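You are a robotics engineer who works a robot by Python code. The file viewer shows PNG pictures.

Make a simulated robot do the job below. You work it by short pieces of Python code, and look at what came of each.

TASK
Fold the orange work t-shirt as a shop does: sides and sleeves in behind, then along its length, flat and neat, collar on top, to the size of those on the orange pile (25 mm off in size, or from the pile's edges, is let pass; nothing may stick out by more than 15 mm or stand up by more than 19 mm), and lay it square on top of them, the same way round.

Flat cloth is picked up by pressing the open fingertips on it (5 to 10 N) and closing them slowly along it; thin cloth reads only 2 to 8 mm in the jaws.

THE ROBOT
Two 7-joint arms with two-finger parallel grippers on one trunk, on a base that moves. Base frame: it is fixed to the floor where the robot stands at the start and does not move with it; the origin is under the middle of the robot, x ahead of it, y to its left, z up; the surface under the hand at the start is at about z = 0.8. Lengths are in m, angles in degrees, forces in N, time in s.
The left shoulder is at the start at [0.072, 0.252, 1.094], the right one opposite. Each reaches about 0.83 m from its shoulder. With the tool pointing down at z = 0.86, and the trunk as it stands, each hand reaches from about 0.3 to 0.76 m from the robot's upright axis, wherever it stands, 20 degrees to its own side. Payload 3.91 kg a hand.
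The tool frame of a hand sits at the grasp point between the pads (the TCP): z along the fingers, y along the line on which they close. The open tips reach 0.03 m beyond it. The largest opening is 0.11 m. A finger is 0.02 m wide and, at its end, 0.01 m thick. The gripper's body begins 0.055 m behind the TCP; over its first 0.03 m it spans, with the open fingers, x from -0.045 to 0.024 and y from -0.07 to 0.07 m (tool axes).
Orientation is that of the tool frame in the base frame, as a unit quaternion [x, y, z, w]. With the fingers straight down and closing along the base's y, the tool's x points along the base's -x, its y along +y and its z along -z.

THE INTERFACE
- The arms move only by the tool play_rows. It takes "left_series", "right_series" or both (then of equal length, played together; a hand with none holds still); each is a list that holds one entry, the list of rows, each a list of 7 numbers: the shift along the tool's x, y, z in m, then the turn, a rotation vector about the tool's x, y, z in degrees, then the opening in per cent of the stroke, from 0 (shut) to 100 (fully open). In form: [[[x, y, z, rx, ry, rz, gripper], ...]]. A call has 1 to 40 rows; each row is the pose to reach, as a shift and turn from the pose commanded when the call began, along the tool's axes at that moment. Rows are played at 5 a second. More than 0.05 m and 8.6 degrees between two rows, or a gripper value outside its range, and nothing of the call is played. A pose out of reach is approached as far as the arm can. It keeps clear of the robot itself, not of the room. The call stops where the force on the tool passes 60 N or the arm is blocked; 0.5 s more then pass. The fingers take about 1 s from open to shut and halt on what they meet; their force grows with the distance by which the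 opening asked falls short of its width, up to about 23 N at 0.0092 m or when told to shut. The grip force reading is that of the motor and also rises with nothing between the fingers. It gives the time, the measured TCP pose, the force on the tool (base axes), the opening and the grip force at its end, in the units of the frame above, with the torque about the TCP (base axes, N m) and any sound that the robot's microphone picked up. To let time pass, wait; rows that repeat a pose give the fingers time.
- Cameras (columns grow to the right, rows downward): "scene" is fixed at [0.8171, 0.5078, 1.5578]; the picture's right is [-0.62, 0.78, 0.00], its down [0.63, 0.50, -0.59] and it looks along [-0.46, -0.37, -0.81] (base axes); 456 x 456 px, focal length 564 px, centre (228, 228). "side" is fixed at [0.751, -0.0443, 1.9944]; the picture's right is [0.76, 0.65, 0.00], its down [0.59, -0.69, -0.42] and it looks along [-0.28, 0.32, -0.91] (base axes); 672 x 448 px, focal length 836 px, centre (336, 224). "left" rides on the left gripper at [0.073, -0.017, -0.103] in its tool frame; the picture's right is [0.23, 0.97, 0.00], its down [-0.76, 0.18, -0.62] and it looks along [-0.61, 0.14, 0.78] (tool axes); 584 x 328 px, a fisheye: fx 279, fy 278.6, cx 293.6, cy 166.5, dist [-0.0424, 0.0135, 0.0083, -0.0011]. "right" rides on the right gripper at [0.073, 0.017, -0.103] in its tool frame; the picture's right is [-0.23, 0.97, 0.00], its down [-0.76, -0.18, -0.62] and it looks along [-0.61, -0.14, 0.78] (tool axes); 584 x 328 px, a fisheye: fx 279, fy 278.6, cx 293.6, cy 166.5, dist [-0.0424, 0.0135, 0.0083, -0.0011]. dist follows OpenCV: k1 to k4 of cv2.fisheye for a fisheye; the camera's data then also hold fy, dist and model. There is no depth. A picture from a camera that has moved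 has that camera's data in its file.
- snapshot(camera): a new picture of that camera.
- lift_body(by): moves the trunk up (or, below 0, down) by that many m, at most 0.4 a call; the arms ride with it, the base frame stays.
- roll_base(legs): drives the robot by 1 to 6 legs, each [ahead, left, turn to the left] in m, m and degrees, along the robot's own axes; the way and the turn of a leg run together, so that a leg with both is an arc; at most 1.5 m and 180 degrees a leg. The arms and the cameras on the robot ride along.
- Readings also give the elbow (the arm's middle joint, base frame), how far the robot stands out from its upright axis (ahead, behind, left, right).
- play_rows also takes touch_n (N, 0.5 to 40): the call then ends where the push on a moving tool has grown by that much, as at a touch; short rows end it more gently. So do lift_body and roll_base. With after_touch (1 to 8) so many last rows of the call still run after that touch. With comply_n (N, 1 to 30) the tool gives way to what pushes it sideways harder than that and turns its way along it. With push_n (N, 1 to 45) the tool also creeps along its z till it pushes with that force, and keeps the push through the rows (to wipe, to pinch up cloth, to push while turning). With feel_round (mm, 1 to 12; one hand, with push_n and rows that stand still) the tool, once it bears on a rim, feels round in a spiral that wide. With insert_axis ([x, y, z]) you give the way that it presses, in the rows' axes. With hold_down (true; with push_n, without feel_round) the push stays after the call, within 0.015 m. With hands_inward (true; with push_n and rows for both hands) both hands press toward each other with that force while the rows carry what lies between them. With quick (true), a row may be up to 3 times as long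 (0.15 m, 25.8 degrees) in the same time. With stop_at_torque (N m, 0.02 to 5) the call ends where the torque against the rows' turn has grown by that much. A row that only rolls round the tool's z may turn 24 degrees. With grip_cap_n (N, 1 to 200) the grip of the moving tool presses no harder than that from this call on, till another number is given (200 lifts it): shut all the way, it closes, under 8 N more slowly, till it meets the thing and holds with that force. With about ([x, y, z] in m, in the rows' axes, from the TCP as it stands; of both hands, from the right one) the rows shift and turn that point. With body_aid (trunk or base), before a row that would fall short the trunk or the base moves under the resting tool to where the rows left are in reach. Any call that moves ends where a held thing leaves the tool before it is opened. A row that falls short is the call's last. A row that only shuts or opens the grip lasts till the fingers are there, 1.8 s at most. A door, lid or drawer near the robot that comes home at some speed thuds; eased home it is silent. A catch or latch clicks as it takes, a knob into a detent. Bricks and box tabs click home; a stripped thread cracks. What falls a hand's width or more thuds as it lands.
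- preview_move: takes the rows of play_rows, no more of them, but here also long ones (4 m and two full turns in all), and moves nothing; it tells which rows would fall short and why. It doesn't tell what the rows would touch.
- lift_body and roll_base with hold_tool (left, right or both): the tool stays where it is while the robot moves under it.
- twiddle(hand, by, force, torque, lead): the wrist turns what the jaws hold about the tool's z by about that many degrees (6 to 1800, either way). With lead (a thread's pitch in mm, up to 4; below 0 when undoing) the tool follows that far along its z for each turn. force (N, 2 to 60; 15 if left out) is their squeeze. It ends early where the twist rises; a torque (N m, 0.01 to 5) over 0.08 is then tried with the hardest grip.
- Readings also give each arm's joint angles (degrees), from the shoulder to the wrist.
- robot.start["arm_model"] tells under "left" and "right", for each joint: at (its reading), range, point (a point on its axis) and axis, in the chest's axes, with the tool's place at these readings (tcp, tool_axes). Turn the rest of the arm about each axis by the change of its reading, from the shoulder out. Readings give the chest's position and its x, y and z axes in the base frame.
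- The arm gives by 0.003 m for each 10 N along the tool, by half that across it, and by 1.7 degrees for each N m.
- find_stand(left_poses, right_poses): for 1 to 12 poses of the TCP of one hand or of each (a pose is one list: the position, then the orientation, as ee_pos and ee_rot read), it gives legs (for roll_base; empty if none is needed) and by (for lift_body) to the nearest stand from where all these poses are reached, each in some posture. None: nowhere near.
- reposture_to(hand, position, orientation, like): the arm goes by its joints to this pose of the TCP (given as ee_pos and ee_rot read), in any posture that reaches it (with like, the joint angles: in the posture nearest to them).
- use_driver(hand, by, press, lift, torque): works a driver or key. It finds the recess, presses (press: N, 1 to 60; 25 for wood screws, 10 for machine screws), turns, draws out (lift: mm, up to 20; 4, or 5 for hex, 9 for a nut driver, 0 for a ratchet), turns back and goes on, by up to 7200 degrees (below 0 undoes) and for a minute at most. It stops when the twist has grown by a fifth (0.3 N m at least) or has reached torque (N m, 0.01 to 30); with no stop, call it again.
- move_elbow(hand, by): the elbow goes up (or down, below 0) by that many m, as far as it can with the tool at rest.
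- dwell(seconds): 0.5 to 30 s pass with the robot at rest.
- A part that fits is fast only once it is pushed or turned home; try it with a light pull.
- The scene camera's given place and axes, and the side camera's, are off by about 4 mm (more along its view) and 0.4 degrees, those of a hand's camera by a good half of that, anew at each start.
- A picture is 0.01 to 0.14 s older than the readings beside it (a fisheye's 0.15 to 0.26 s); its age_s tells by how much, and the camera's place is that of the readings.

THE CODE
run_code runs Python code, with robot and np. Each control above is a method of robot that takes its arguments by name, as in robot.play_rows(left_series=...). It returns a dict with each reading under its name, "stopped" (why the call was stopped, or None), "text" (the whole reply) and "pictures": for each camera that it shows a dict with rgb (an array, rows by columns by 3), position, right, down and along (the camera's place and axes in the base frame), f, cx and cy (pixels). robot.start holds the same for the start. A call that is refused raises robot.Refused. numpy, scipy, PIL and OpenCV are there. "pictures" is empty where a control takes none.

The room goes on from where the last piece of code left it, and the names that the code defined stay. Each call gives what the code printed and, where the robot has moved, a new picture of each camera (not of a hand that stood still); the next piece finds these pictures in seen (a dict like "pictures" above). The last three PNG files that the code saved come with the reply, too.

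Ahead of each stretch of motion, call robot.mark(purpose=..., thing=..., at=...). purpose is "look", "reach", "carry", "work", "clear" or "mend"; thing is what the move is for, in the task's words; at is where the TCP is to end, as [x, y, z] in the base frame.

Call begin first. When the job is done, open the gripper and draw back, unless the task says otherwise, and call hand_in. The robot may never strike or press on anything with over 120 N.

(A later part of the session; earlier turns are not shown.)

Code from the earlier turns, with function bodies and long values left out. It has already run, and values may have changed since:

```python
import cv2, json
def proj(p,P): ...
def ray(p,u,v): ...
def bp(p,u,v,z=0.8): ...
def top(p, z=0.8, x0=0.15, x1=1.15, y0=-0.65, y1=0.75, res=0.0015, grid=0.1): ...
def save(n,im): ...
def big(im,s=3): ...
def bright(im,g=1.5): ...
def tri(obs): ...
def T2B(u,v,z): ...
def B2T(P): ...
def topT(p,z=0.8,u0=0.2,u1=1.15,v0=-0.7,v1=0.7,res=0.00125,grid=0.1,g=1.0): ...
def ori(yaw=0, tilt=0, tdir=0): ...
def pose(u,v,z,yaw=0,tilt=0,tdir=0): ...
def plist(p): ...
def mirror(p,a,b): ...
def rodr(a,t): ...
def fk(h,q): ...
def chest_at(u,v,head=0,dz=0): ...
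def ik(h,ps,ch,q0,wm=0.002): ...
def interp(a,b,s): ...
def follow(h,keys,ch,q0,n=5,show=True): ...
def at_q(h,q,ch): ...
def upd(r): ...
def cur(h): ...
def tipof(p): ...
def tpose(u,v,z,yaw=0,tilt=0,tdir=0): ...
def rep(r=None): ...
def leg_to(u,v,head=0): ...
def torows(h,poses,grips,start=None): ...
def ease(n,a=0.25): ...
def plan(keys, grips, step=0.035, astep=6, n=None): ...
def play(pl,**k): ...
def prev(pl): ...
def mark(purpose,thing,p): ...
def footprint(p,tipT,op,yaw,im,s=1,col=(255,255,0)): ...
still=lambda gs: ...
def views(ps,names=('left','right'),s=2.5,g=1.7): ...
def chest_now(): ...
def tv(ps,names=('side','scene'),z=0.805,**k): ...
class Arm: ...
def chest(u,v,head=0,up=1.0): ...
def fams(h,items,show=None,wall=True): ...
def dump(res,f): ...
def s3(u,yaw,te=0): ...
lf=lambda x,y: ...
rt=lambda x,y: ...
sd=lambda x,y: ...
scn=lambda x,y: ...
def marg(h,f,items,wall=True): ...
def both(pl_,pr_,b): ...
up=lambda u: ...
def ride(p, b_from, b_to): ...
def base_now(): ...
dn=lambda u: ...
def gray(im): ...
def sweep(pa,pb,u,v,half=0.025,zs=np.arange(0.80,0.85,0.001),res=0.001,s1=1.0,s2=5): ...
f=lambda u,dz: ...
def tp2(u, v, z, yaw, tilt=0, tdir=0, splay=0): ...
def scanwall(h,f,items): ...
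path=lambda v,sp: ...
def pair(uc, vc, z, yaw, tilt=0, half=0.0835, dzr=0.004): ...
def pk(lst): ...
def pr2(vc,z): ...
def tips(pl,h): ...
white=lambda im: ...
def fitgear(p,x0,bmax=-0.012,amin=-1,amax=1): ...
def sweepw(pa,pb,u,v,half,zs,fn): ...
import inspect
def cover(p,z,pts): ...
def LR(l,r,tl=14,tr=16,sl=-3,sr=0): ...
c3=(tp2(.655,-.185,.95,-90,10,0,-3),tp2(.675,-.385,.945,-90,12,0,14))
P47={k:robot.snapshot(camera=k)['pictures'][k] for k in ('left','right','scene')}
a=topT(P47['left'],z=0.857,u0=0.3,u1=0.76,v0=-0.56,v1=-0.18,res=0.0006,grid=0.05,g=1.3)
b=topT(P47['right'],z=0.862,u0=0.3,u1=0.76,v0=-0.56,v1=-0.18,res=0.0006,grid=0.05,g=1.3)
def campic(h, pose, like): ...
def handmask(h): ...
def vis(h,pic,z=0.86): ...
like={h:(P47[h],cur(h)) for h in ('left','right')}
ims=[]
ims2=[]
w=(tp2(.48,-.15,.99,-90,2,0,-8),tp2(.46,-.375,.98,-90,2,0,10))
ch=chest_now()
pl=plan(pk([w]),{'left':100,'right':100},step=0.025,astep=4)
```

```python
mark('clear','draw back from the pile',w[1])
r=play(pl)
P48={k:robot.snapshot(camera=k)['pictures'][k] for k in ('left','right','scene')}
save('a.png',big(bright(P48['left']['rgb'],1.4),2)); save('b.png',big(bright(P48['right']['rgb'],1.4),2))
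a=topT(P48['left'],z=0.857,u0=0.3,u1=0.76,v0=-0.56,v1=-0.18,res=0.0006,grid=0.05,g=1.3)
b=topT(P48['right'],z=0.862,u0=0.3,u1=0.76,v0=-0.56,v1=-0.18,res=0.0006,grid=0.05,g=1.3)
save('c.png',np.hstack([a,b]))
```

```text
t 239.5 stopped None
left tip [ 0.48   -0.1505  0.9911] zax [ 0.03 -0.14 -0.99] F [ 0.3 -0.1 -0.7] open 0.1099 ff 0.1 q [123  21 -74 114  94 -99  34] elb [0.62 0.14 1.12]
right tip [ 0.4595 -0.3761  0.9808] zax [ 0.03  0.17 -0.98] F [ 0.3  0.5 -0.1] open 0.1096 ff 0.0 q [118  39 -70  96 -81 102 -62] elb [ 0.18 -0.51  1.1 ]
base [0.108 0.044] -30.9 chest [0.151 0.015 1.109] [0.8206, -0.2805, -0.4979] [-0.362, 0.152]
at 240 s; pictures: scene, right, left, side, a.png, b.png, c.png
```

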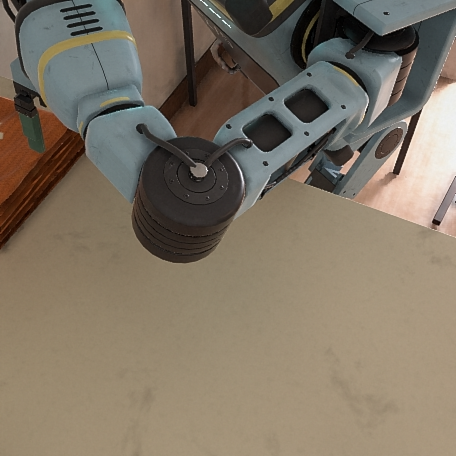

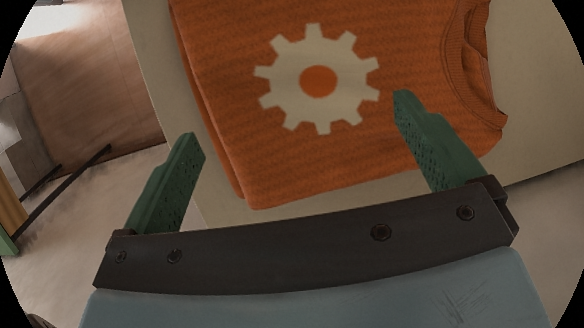

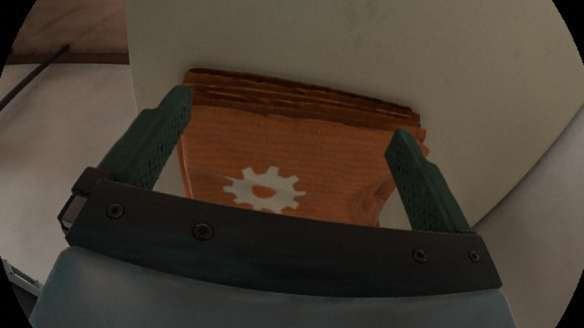

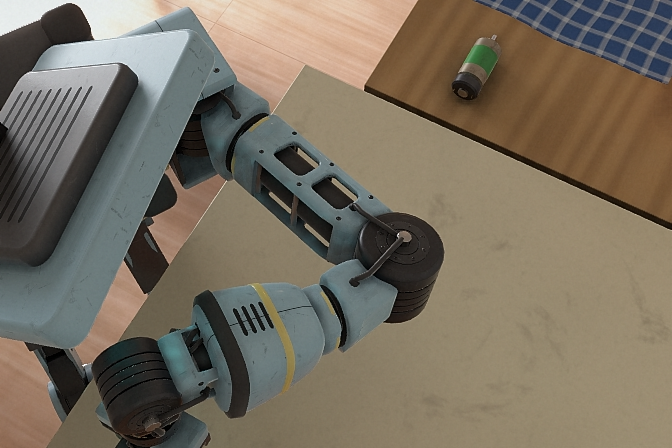

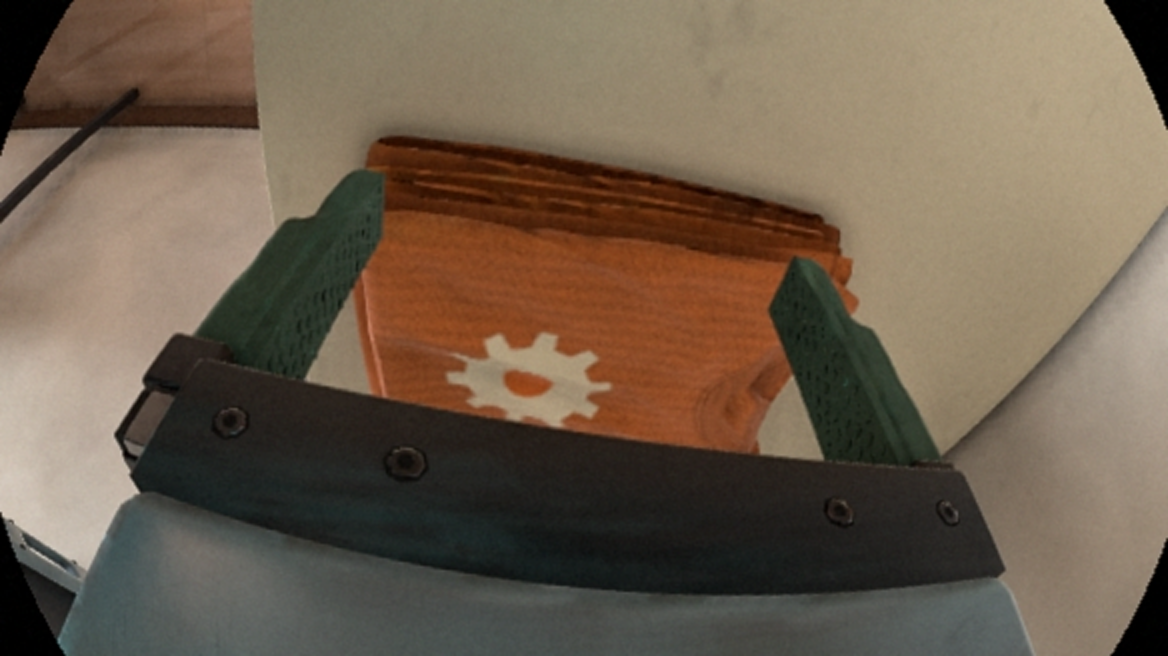

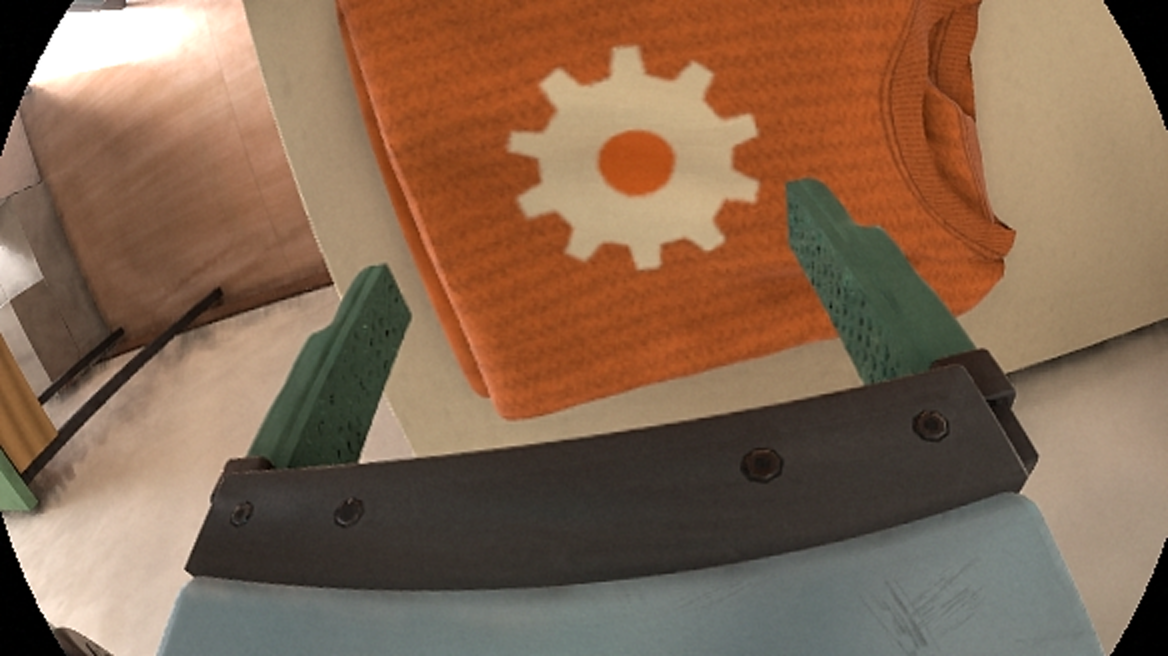

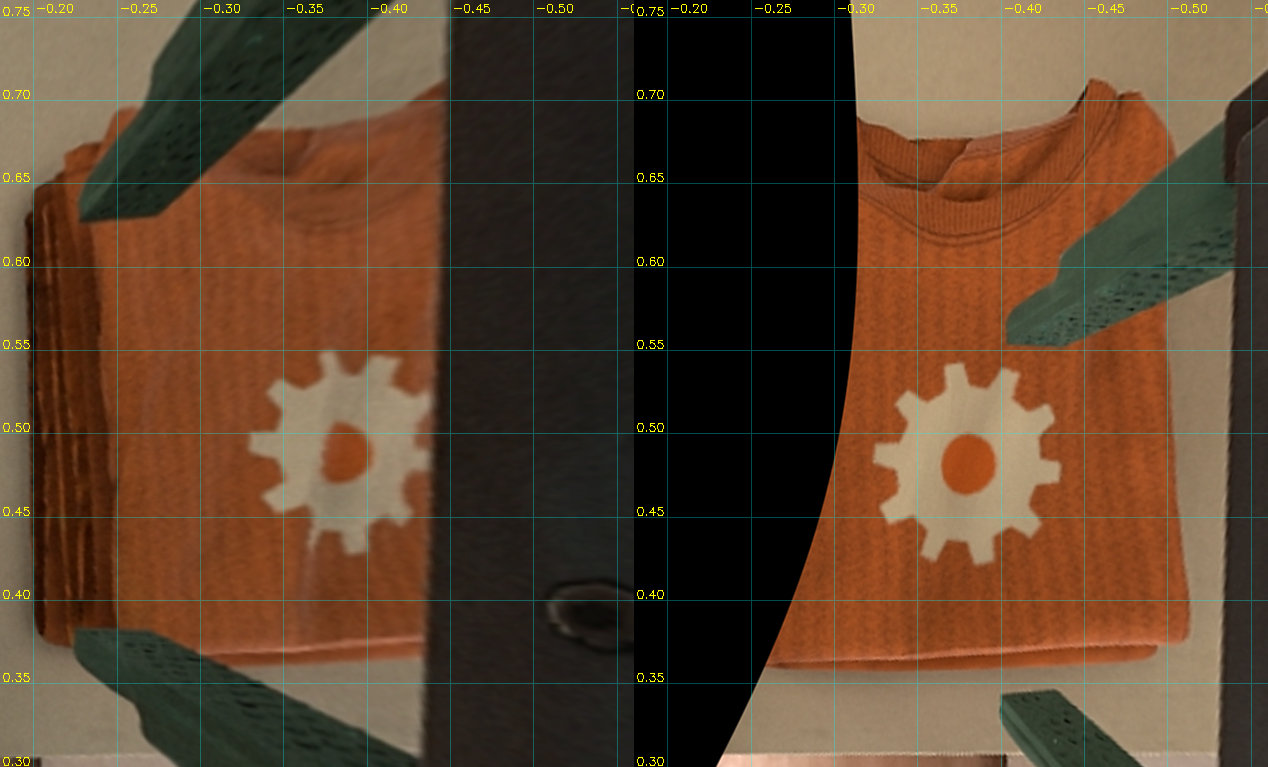

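```python
def hmap(h,pa,pb,u0=0.34,u1=0.72,v0=-0.53,v1=-0.22,res=0.001,zs=np.arange(0.83,0.895,0.001),dvs=(0,),win=7,s1=1.0,s2=5):
    C=[];
    mk=lambda p,z,dv:topT(dict(p,rgb=np.dstack([handmask(h)]*3)),z=z,u0=u0,u1=u1,v0=v0+dv,v1=v1+dv,res=res,grid=0)[:,:int((v1-v0)/res)-1,0]>200
    im=lambda p,z,dv:gray(topT(p,z=z,u0=u0,u1=u1,v0=v0+dv,v1=v1+dv,res=res,grid=0))[:,:int((v1-v0)/res)-1].astype(np.float32)
    G=lambda x,s:cv2.GaussianBlur(x,(0,0),s)
    for z in zs:
        a=im(pa,z,0); ma=mk(pa,z,0); a=G(a,s1)-G(a,s2); row=[]
        for dv in dvs:
            b=im(pb,z,dv); m=cv2.erode((ma&mk(pb,z,dv)).astype(np.uint8),np.ones((9,9))).astype(np.float32); b=G(b,s1)-G(b,s2)
            c=G(a*b*m,win)/np.sqrt(G(a*a*m,win)*G(b*b*m,win)+1e-6); row.append(np.where(m>0,c,0))
        C.append(row)
    return np.array(C),zs
dvs=np.arange(-0.008,0.003,0.001)
C,zs=hmap('right',P47['right'],P48['right'],dvs=dvs)
print([(round(d,3),round(float(C[:,i].max(0).mean()),3)) for i,d in enumerate(dvs)])
Cm=C.max(1); H=zs[Cm.argmax(0)]; Q=Cm.max(0)
def table(H,Q,u1=0.72,v1=-0.22,res=0.001,thr=0.55,us=np.arange(0.70,0.35,-0.02),vs=np.arange(-0.24,-0.521,-0.02)):
    print('     '+' '.join('%5.2f'%v for v in vs))
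    for u in us:
        i=int(round((u1-u)/res)); print('%.2f '%u+' '.join(('%5d'%round((H[i,j]-0.8)*1000) if Q[i,j]>thr else '    .') for j in [int(round((v1-v)/res)) for v in vs]))
table(H,Q)
col=cv2.applyColorMap(np.clip((H-0.845)/0.04*255,0,255).astype(np.uint8),cv2.COLORMAP_JET)[...,::-1].copy(); col[Q<0.55]=0
base=topT(P47['right'],z=0.862,u0=0.34,u1=0.72,v0=-0.53,v1=-0.22,res=0.001,grid=0.05,g=1.3)[:col.shape[0],:col.shape[1]]
save('a.png',big(np.hstack([base,col]),2))
```

```text
[(np.float64(-0.008), 0.263), (np.float64(-0.007), 0.299), (np.float64(-0.006), 0.334), (np.float64(-0.005), 0.364), (np.float64(-0.004), 0.359), (np.float64(-0.003), 0.321), (np.float64(-0.002), 0.276), (np.float64(-0.001), 0.233), (np.float64(0.0), 0.199), (np.float64(0.001), 0.176), (np.float64(0.002), 0.164)]
     -0.24 -0.26 -0.28 -0.30 -0.32 -0.34 -0.36 -0.38 -0.40 -0.42 -0.44 -0.46 -0.48 -0.50 -0.52
0.70     .     .     .     .    95    46    46    44    43    37    74    73     .     .     .
0.68     .     .     .     .    55    46    45    45     .     .     .    73     .     .     .
0.66     .     .     .     .    57     .    54    68    69    69    68    69    31     .     .
0.64     .     .     .     .     .    64    65    66    65    65    68    68     .     .     .
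0.62     .     .     .     .    66    65    64    65    65    65    68     .     .     .     .
0.60     .     .     .     .    69    67    64    66     .     .     .     .     .     .     .
0.58     .     .     .     .    67    66    65    68     .     .     .     .     .     .     .
0.56     .     .     .     .    66    66    67    66     .     .     .     .     .     .     .
0.54     .     .     .     .    66    65    67    66    67     .     .     .     .     .     .
0.52     .     .     .     .    66    66    68    65    70    69     .     .     .     .     .
0.50     .     .     .     .    67    67    66    64    70    67    65     .     .     .     .
0.48     .     .     .     .    67    68    67    65    65    63    62     .     .     .     .
0.46     .     .     .    68    71    73    63    64    64    62    62     .     .     .     .
0.44     .     .     .    67    73    73    65    64    64    62    65    67     .     .     .
0.42     .     .     .    68    71    70    67    63    63    64    70    71    74     .     .
0.40     .     .     .    44    75    72    66    66    69    72    75    75    74     .     .
0.38     .     .     .    47    39    72     .    79    80    74    74     .     .     .     .
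0.36     .     .     .     .     .     .     .    79     .     .    58     .    57     .     .
at 240 s; pictures: a.png
```

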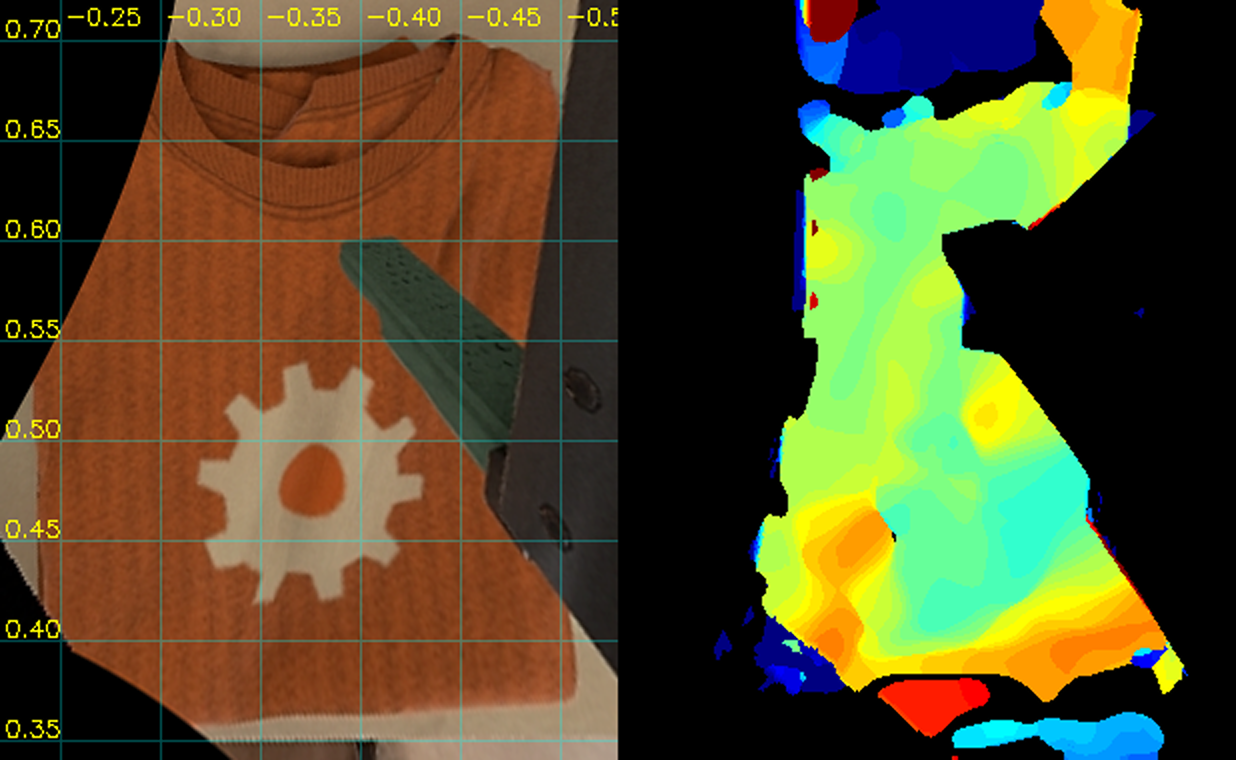

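```python
for n,P in (('48R',P48['right']),('47R',P47['right']),('48L',P48['left']),('47L',P47['left'])): print(n,np.round(B2T(np.array(P['position'])),3))
ims=[topT(P48['right'],z=z,u0=0.32,u1=0.42,v0=-0.54,v1=-0.22,res=0.0003,grid=0.01*2,g=1.5)[:333] for z in (0.824,0.858)]
ims.append(topT(P47['right'],z=0.865,u0=0.32,u1=0.42,v0=-0.54,v1=-0.22,res=0.0003,grid=0.02,g=1.5)[:333])
save('a.png',np.vstack(ims))
save('b.png',big(bright(P48['left']['rgb'][55:235,160:440],1.9),4))
save('c.png',big(bright(P48['scene']['rgb'][80:260,0:130],1.5),5))
```

```text
48R [ 0.472 -0.326  1.125]
47R [ 0.662 -0.346  1.09 ]
48L [ 0.458 -0.061  1.112]
47L [ 0.616 -0.105  1.073]
at 240 s; pictures: a.png, b.png, c.png
```

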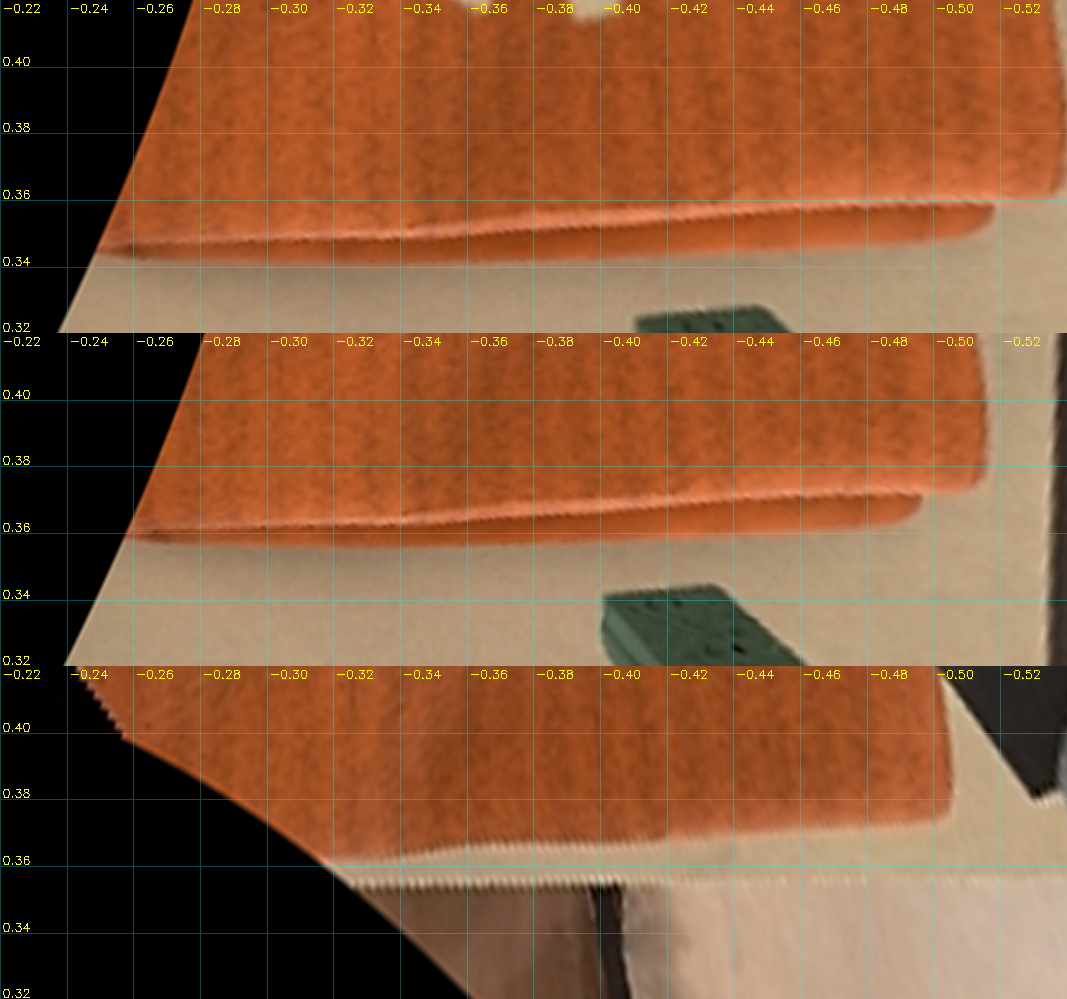

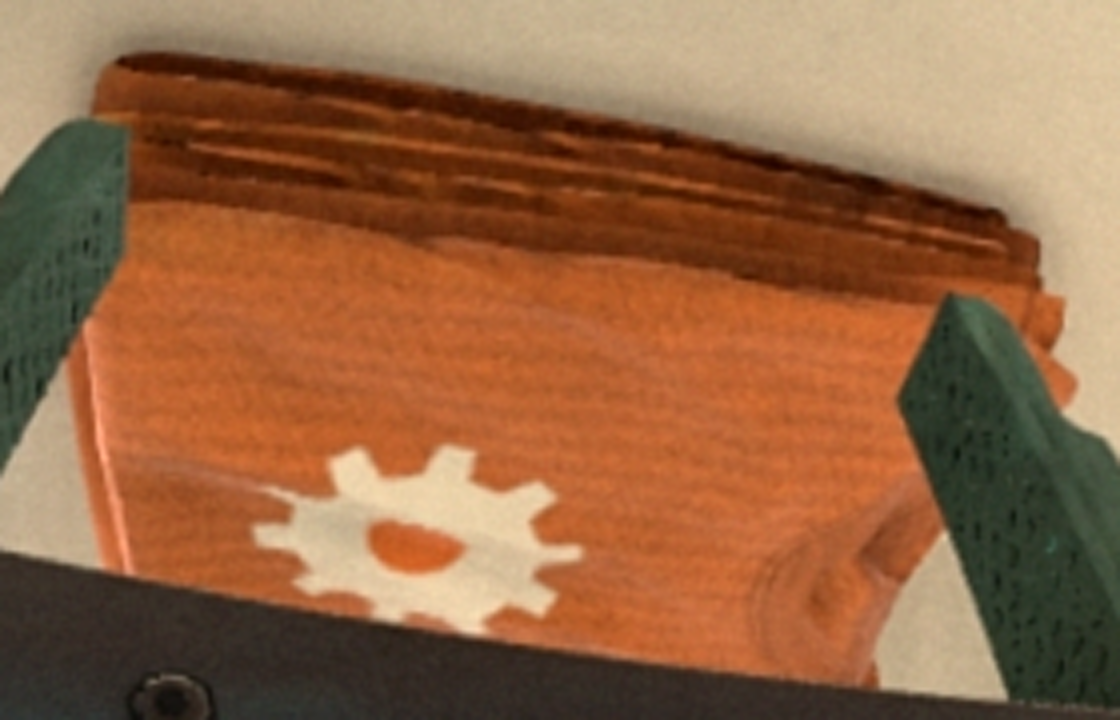

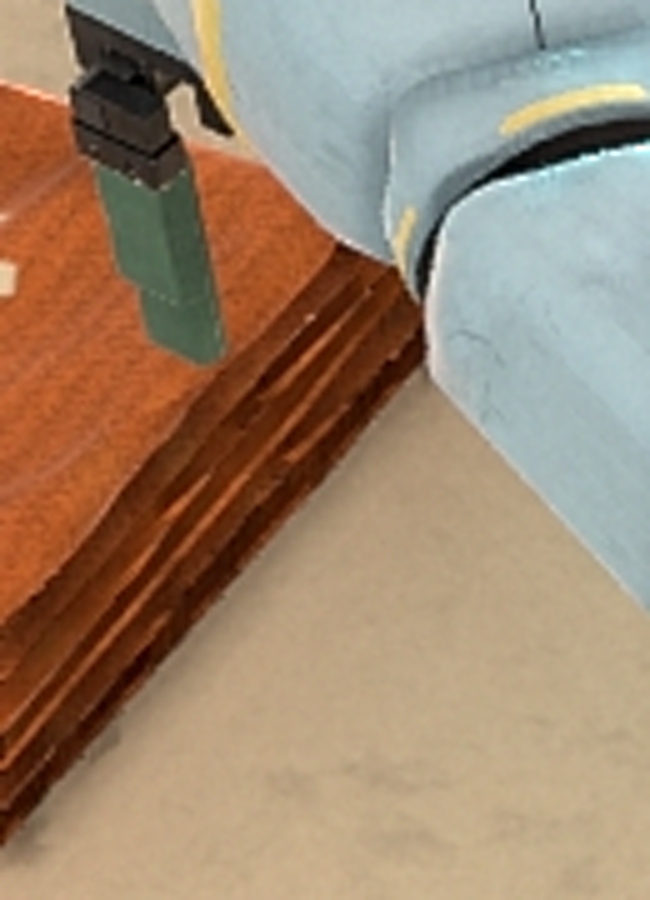

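```python
ch=chest_now()
for sr in (0,-6,-12):
  for v in (-0.44,-0.455):
    print(sr,v,scanwall('right',0,[(tp2(u,v,z,-90,0,0,sr),ch) for u,z in ((0.47,0.92),(0.47,0.855),(0.45,0.855))]))
print(scanwall('left',1,[(tp2(u,-0.285,z,-90,0,0,-6),ch) for u,z in ((0.47,0.92),(0.47,0.855),(0.45,0.855))]))
for b in ((0.07,0.07,-31),(0.05,0.06,-31),(0.03,0.044,-31)):
    c=(ch[0]+T2B(b[0]-0.108,b[1]-0.044,0),ch[1])
    print(b,scanwall('right',0,[(tp2(u,-0.455,z,-90,0,0,0),c) for u,z in ((0.47,0.92),(0.47,0.855),(0.45,0.855))]),scanwall('left',1,[(tp2(u,-0.285,z,-90,0,0,-6),c) for u,z in ((0.47,0.92),(0.47,0.855),(0.45,0.855))]))
```

```text
0 -0.44 ([30, 36, 37], [-0.51, -0.52, -0.52])
0 -0.455 ([31, 36, 36], [-0.52, -0.52, -0.52])
-6 -0.44 ([31, 36, 34], [-0.51, -0.51, -0.52])
-6 -0.455 ([30, 35, 34], [-0.51, -0.51, -0.52])
-12 -0.44 ([29, 33, 33], [-0.51, -0.51, -0.52])
-12 -0.455 ([28, 33, 34], [-0.51, -0.51, -0.52])
([24, 24, 22], [-0.1, -0.1, -0.1])
(0.07, 0.07, -31) ([32, 35, 36], [-0.47, -0.47, -0.48]) ([21, 21, 20], [-0.08, -0.08, -0.08])
(0.05, 0.06, -31) ([32, 37, 35], [-0.47, -0.47, -0.48]) ([23, 23, 23], [-0.1, -0.09, -0.09])
(0.03, 0.044, -31) ([32, 35, 36], [-0.47, -0.47, -0.49]) ([27, 27, 26], [-0.11, -0.11, -0.11])
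at 240 s; pictures: none, as the robot has not moved
```

```python
f1=LR((.472,-.268,.915),(.470,-.445,.92),tl=0,tr=0,sl=-6,sr=5)
f2=LR((.472,-.283,.885),(.474,-.455,.89),tl=0,tr=0,sl=-5,sr=5)
f3=LR((.472,-.283,.860),(.474,-.455,.864),tl=0,tr=0,sl=-5,sr=5)
print(scanwall('right',0,[(p[1],ch) for p in (f1,f2,f3)]))
pl=plan(pk([f1,f2,f3]),{'left':100,'right':100},step=0.018,astep=4)
prev(pl)
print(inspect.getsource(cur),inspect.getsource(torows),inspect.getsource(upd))
```

```text
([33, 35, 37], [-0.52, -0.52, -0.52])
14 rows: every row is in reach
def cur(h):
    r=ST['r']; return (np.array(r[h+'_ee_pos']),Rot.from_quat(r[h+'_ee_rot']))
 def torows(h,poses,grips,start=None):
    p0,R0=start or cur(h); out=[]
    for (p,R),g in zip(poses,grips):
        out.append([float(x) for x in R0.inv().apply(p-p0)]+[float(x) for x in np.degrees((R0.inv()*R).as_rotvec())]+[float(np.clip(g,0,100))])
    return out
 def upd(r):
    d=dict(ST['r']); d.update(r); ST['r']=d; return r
at 240 s; pictures: scene, side
```

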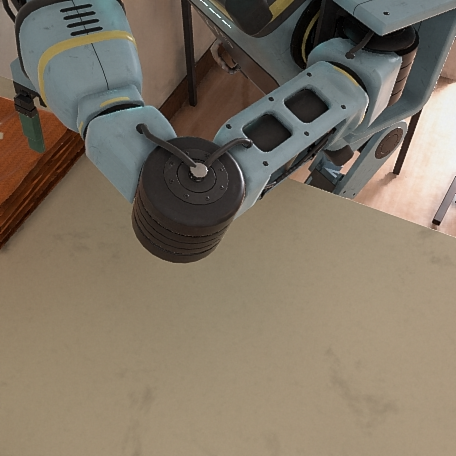

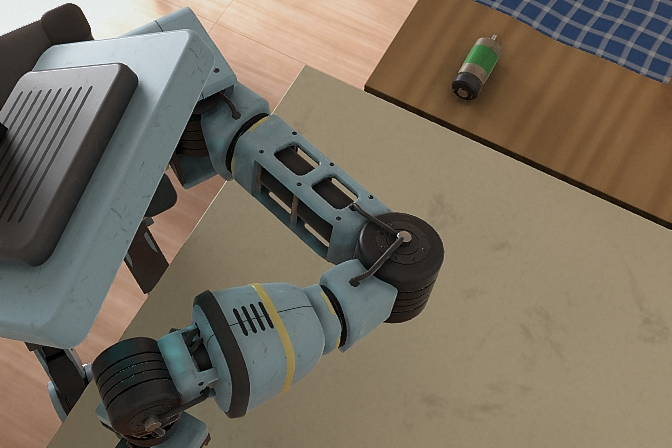

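```python
mark('work','slide the t-shirt square with the pile',tp2(.459,-.455,.855,-90,0,0,5))
r=play(pl)
r=play({'left_series':still([100]*6),'right_series':still([100]*6)},push_n=7)
P49={k:robot.snapshot(camera=k)['pictures'][k] for k in ('left','right','scene')}
save('a.png',big(bright(P49['left']['rgb'],1.4),2)); save('b.png',big(bright(P49['right']['rgb'],1.4),2))
```

```text
t 242.7 stopped None
left tip [ 0.4722 -0.2829  0.8594] zax [-0.   -0.09 -1.  ] F [ 0.1  0.1 -0.6] open 0.1099 ff 0.1 q [113   1 -86  83  81 -89  23] elb [0.57 0.03 1.06]
right tip [ 0.475  -0.4545  0.8635] zax [-0.    0.09 -1.  ] F [0.2 0.7 0. ] open 0.1096 ff 0.0 q [109  40 -76  85 -94  95 -77] elb [ 0.17 -0.51  1.06]
base [0.108 0.044] -30.9 chest [0.152 0.016 1.109] [0.8207, -0.2806, -0.4977] [-0.362, 0.152]
t 244.7 stopped None
left tip [ 0.472  -0.2831  0.8492] zax [-0.   -0.08 -1.  ] F [-0.1  0.6  5.5] open 0.1099 ff 0.1 q [112   1 -86  83  80 -88  23] elb [0.57 0.03 1.06]
right tip [ 0.475  -0.4534  0.8518] zax [ 0.    0.09 -1.  ] F [ 0.6 -0.6  5.5] open 0.1099 ff 0.4 q [108  40 -77  85 -94  94 -77] elb [ 0.17 -0.51  1.05]
base [0.108 0.044] -30.9 chest [0.151 0.016 1.109] [0.8211, -0.2808, -0.497] [-0.362, 0.152]
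at 245 s; pictures: scene, right, left, side, a.png, b.png
```

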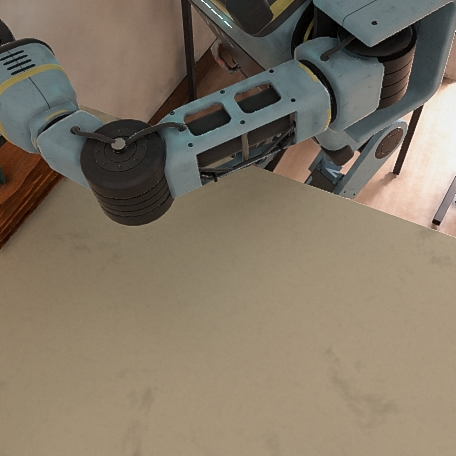

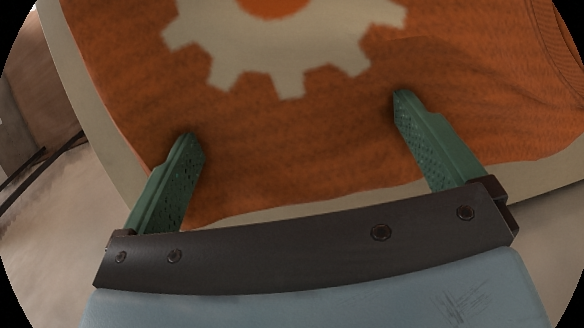

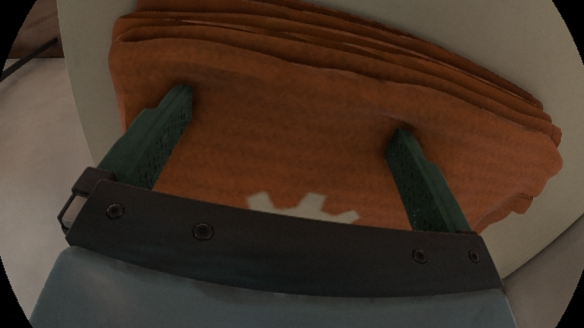

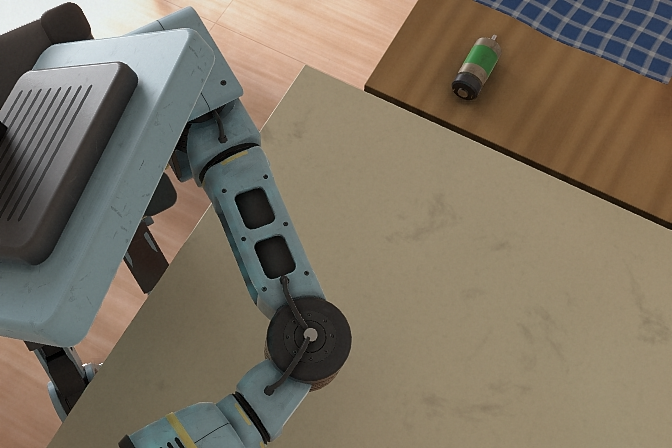

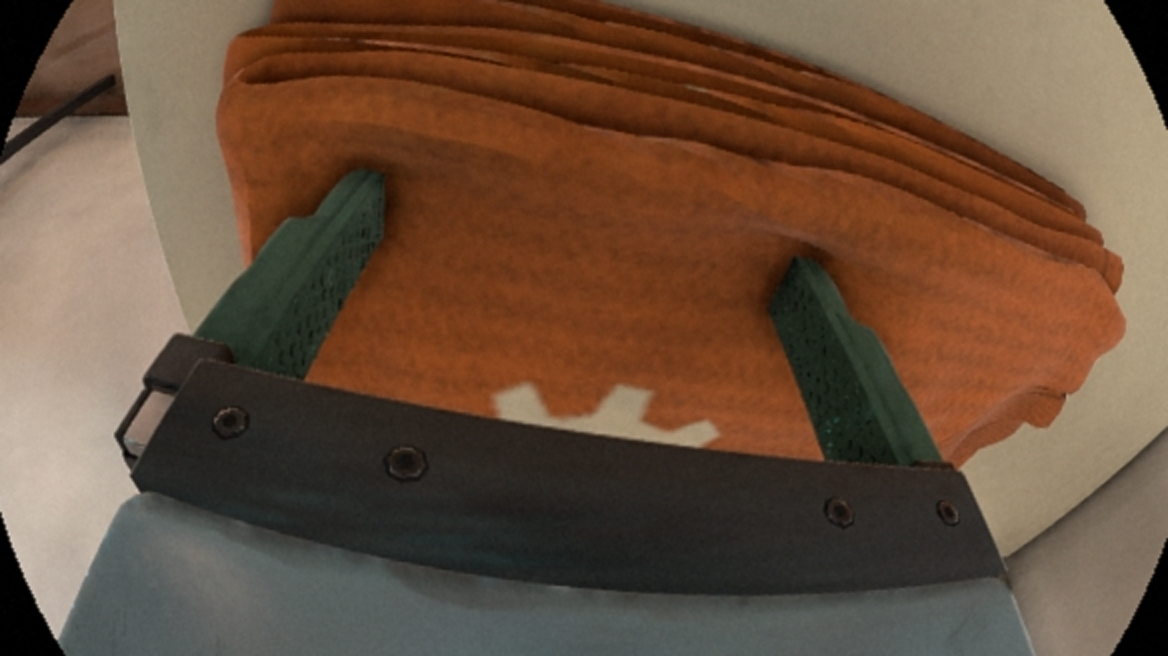

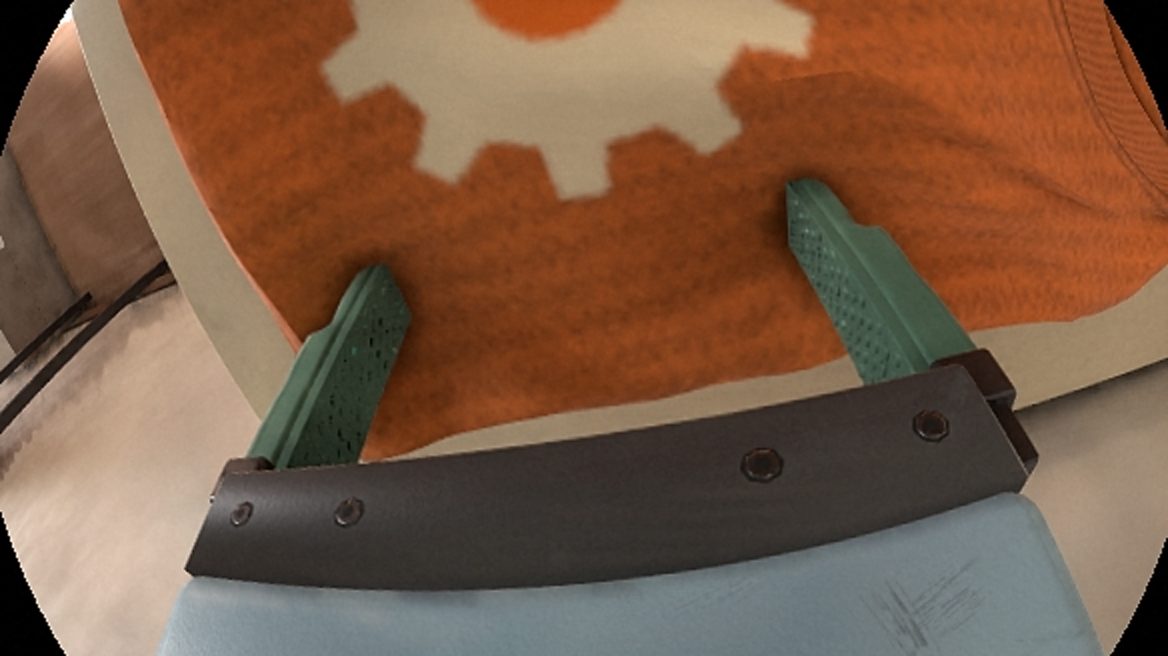

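```python
def slide(d,n=6,g=100):
    out={}
    for h in ('left','right'):
        p,Rr=cur(h); dd=d[h] if isinstance(d,dict) else d
        out[h+'_series']=[[[float(x) for x in Rr.inv().apply(T2B(*dd)*s)]+[0,0,0,g] for s in ease(n)]]
    return out
print(ease(6))
r=play(slide((-0.009,0,0)),push_n=7)
P50={k:robot.snapshot(camera=k)['pictures'][k] for k in ('left','right','scene')}
save('a.png',big(bright(P50['left']['rgb'],1.4),2)); save('b.png',big(bright(P50['right']['rgb'],1.4),2))
save('c.png',np.hstack([topT(P['left'],z=0.84,u0=0.31,u1=0.72,v0=-0.33,v1=-0.19,res=0.0004,grid=0.05,g=1.8) for P in (P49,P50)]))
```

```text
[0.11313144 0.30606061 0.5        0.69393939 0.88686856 1.        ]
t 246.2 stopped None
left tip [ 0.4642 -0.2837  0.8486] zax [ 0.   -0.09 -1.  ] F [4.7 0.1 6.2] open 0.1096 ff 0.1 q [112   0 -86  84  80 -88  24] elb [0.56 0.03 1.06]
right tip [ 0.467  -0.4523  0.851 ] zax [ 0.01  0.09 -1.  ] F [4.2 0.1 7.6] open 0.1096 ff 0.0 q [108  41 -76  87 -94  93 -76] elb [ 0.16 -0.52  1.05]
base [0.108 0.044] -30.9 chest [0.151 0.016 1.109] [0.8209, -0.2809, -0.4973] [-0.362, 0.152]
at 247 s; pictures: scene, right, left, side, a.png, b.png, c.png
```

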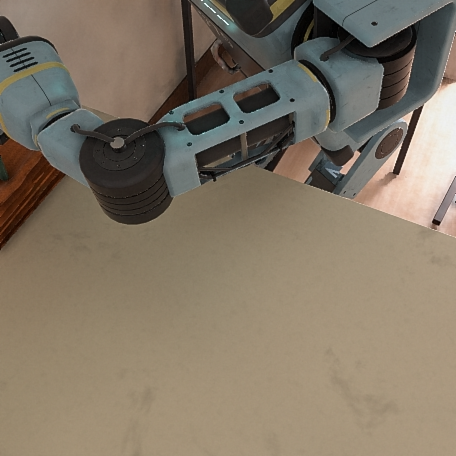

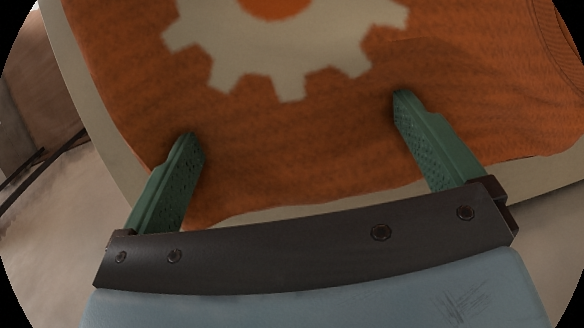

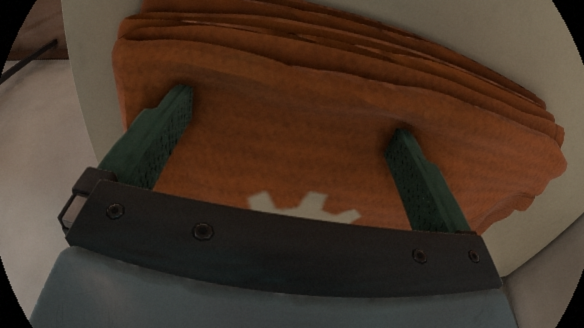

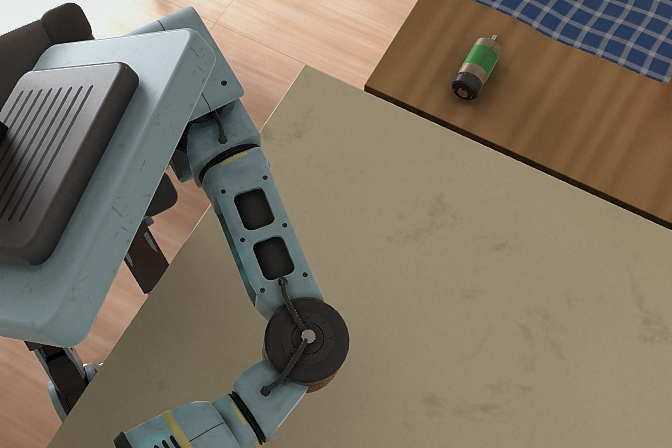

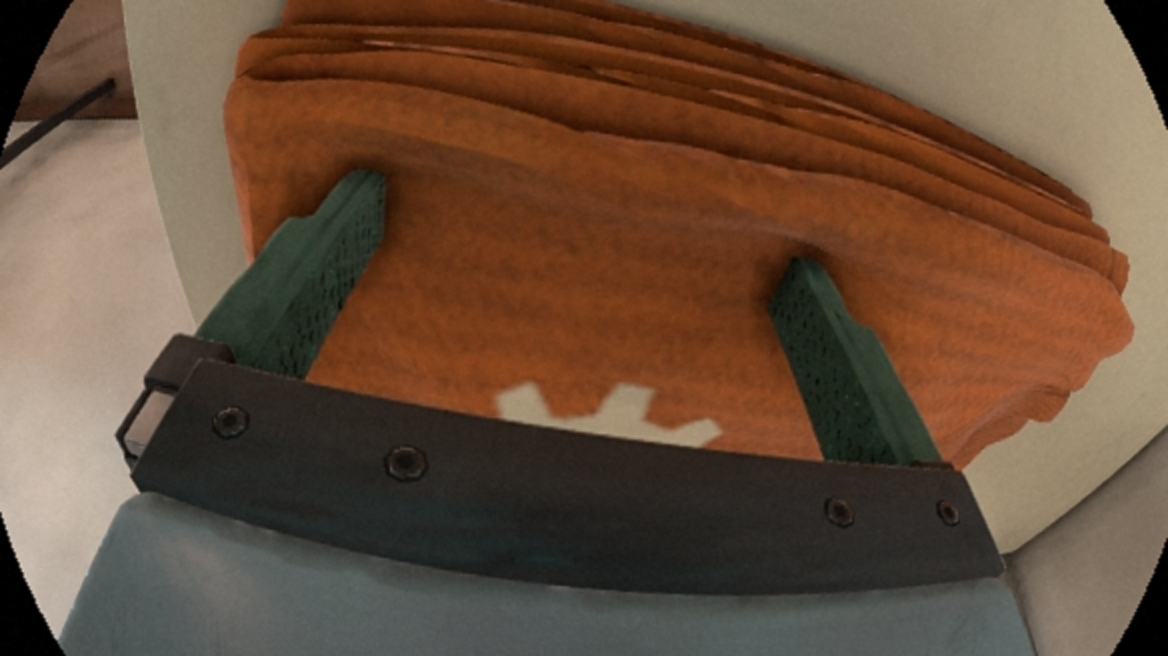

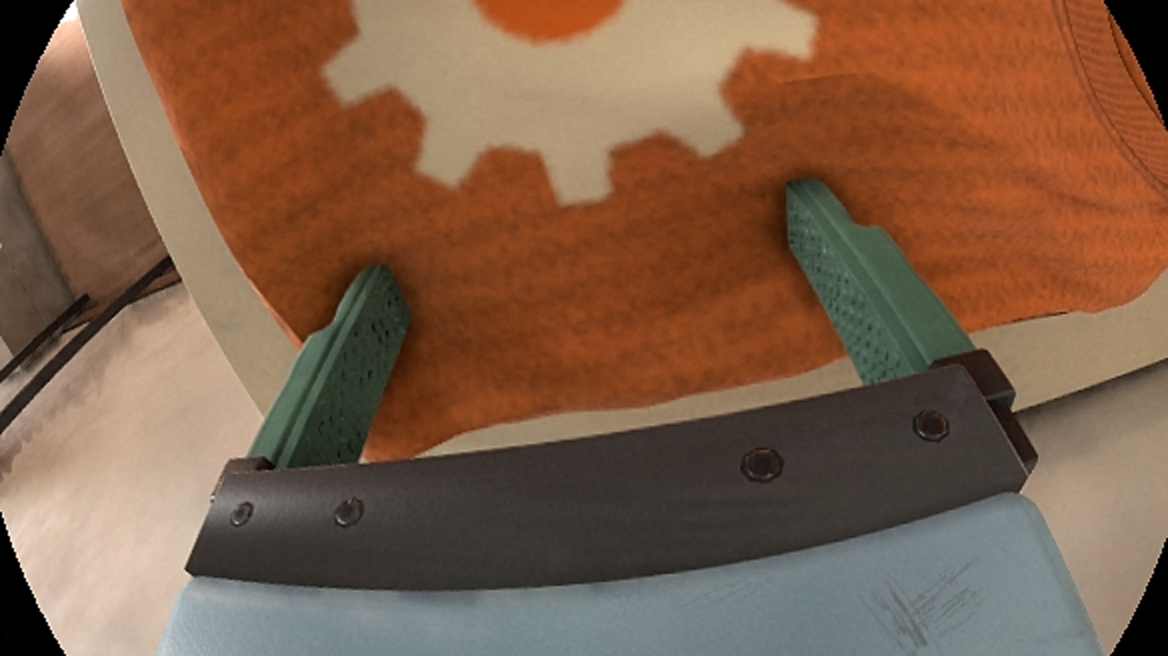

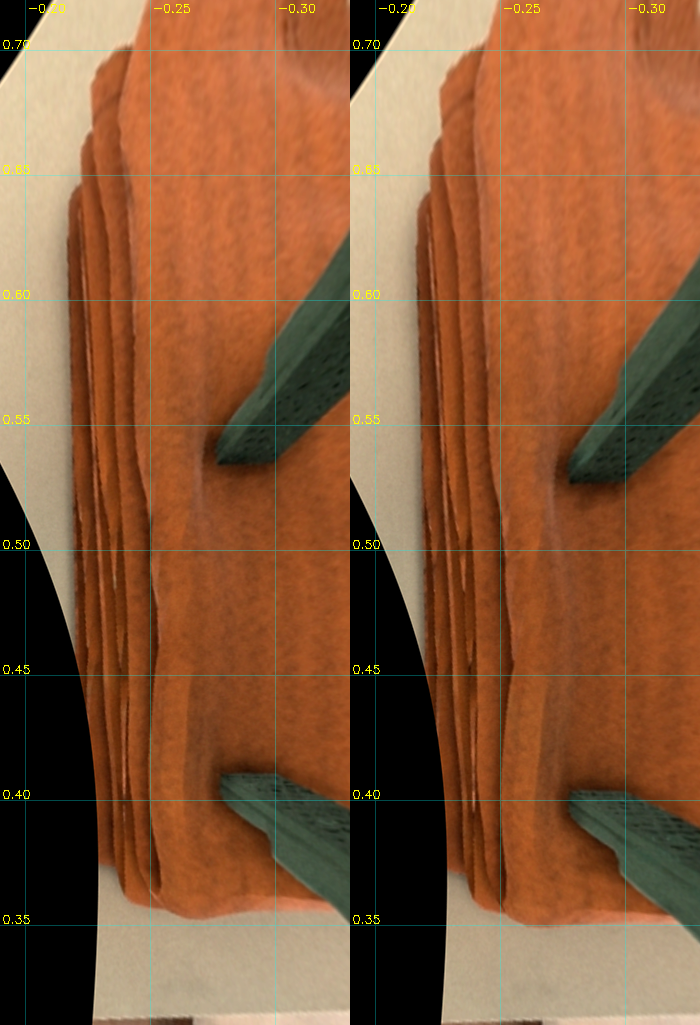

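```python
def shift(pa,pb,z,u0,u1,v0,v1,res=0.0004,rng=0.012):
    a=gray(topT(pa,z=z,u0=u0,u1=u1,v0=v0,v1=v1,res=res,grid=0)).astype(np.float32)
    b=gray(topT(pb,z=z,u0=u0-rng,u1=u1+rng,v0=v0-0.004,v1=v1+0.004,res=res,grid=0)).astype(np.float32)
    f=lambda x:cv2.GaussianBlur(x,(0,0),1.2)-cv2.GaussianBlur(x,(0,0),7)
    c=cv2.matchTemplate(f(b),f(a),cv2.TM_CCOEFF_NORMED); _,mx,_,(x,y)=cv2.minMaxLoc(c)
    return round((rng-y*res)*1000,1),round((0.004-x*res)*1000,1),round(mx,2)
A,B=P49['left'],P50['left']
print('table edge',shift(A,B,0.7975,0.25,0.28,-0.30,-0.25))
print('pile low corner',shift(A,B,0.81,0.335,0.36,-0.245,-0.232))
print('pile slit',shift(A,B,0.82,0.37,0.42,-0.248,-0.238))
print('pile slit2',shift(A,B,0.82,0.48,0.53,-0.242,-0.232))
print('hem corner',shift(A,B,0.84,0.68,0.71,-0.24,-0.215))
print('fold',shift(A,B,0.85,0.345,0.375,-0.30,-0.26))
print('top',shift(A,B,0.855,0.43,0.5,-0.32,-0.28))
print('top far',shift(A,B,0.86,0.58,0.65,-0.30,-0.26))
print('collar tip',shift(A,B,0.86,0.68,0.72,-0.32,-0.27))
A,B=P49['right'],P50['right']
print('R table edge',shift(A,B,0.802,0.25,0.28,-0.48,-0.42))
print('R fold',shift(A,B,0.86,0.355,0.385,-0.44,-0.40))
print('R gear',shift(A,B,0.862,0.43,0.53,-0.44,-0.41))
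print('R collar',shift(A,B,0.865,0.62,0.66,-0.44,-0.41))
save('a.png',np.vstack([big(bright(P['left']['rgb'][0:130,90:290],1.8),5) for P in (P49,P50)]))
```

```text
table edge (0.4, 0.4, 0.85)
pile low corner (0.0, 0.4, 0.98)
pile slit (-6.8, 0.0, 0.84)
pile slit2 (-1.6, 0.4, 0.93)
hem corner (-1.2, 0.0, 0.88)
fold (-4.8, 2.8, 0.65)
top (-7.2, 1.2, 0.72)
top far (-7.6, 0.0, 0.56)
collar tip (-5.2, 0.4, 0.72)
R table edge (-2.0, 1.6, 0.92)
R fold (-7.6, -1.2, 0.91)
R gear (-7.6, 0.4, 0.94)
R collar (-7.2, 2.4, 0.7)
at 247 s; pictures: a.png
```

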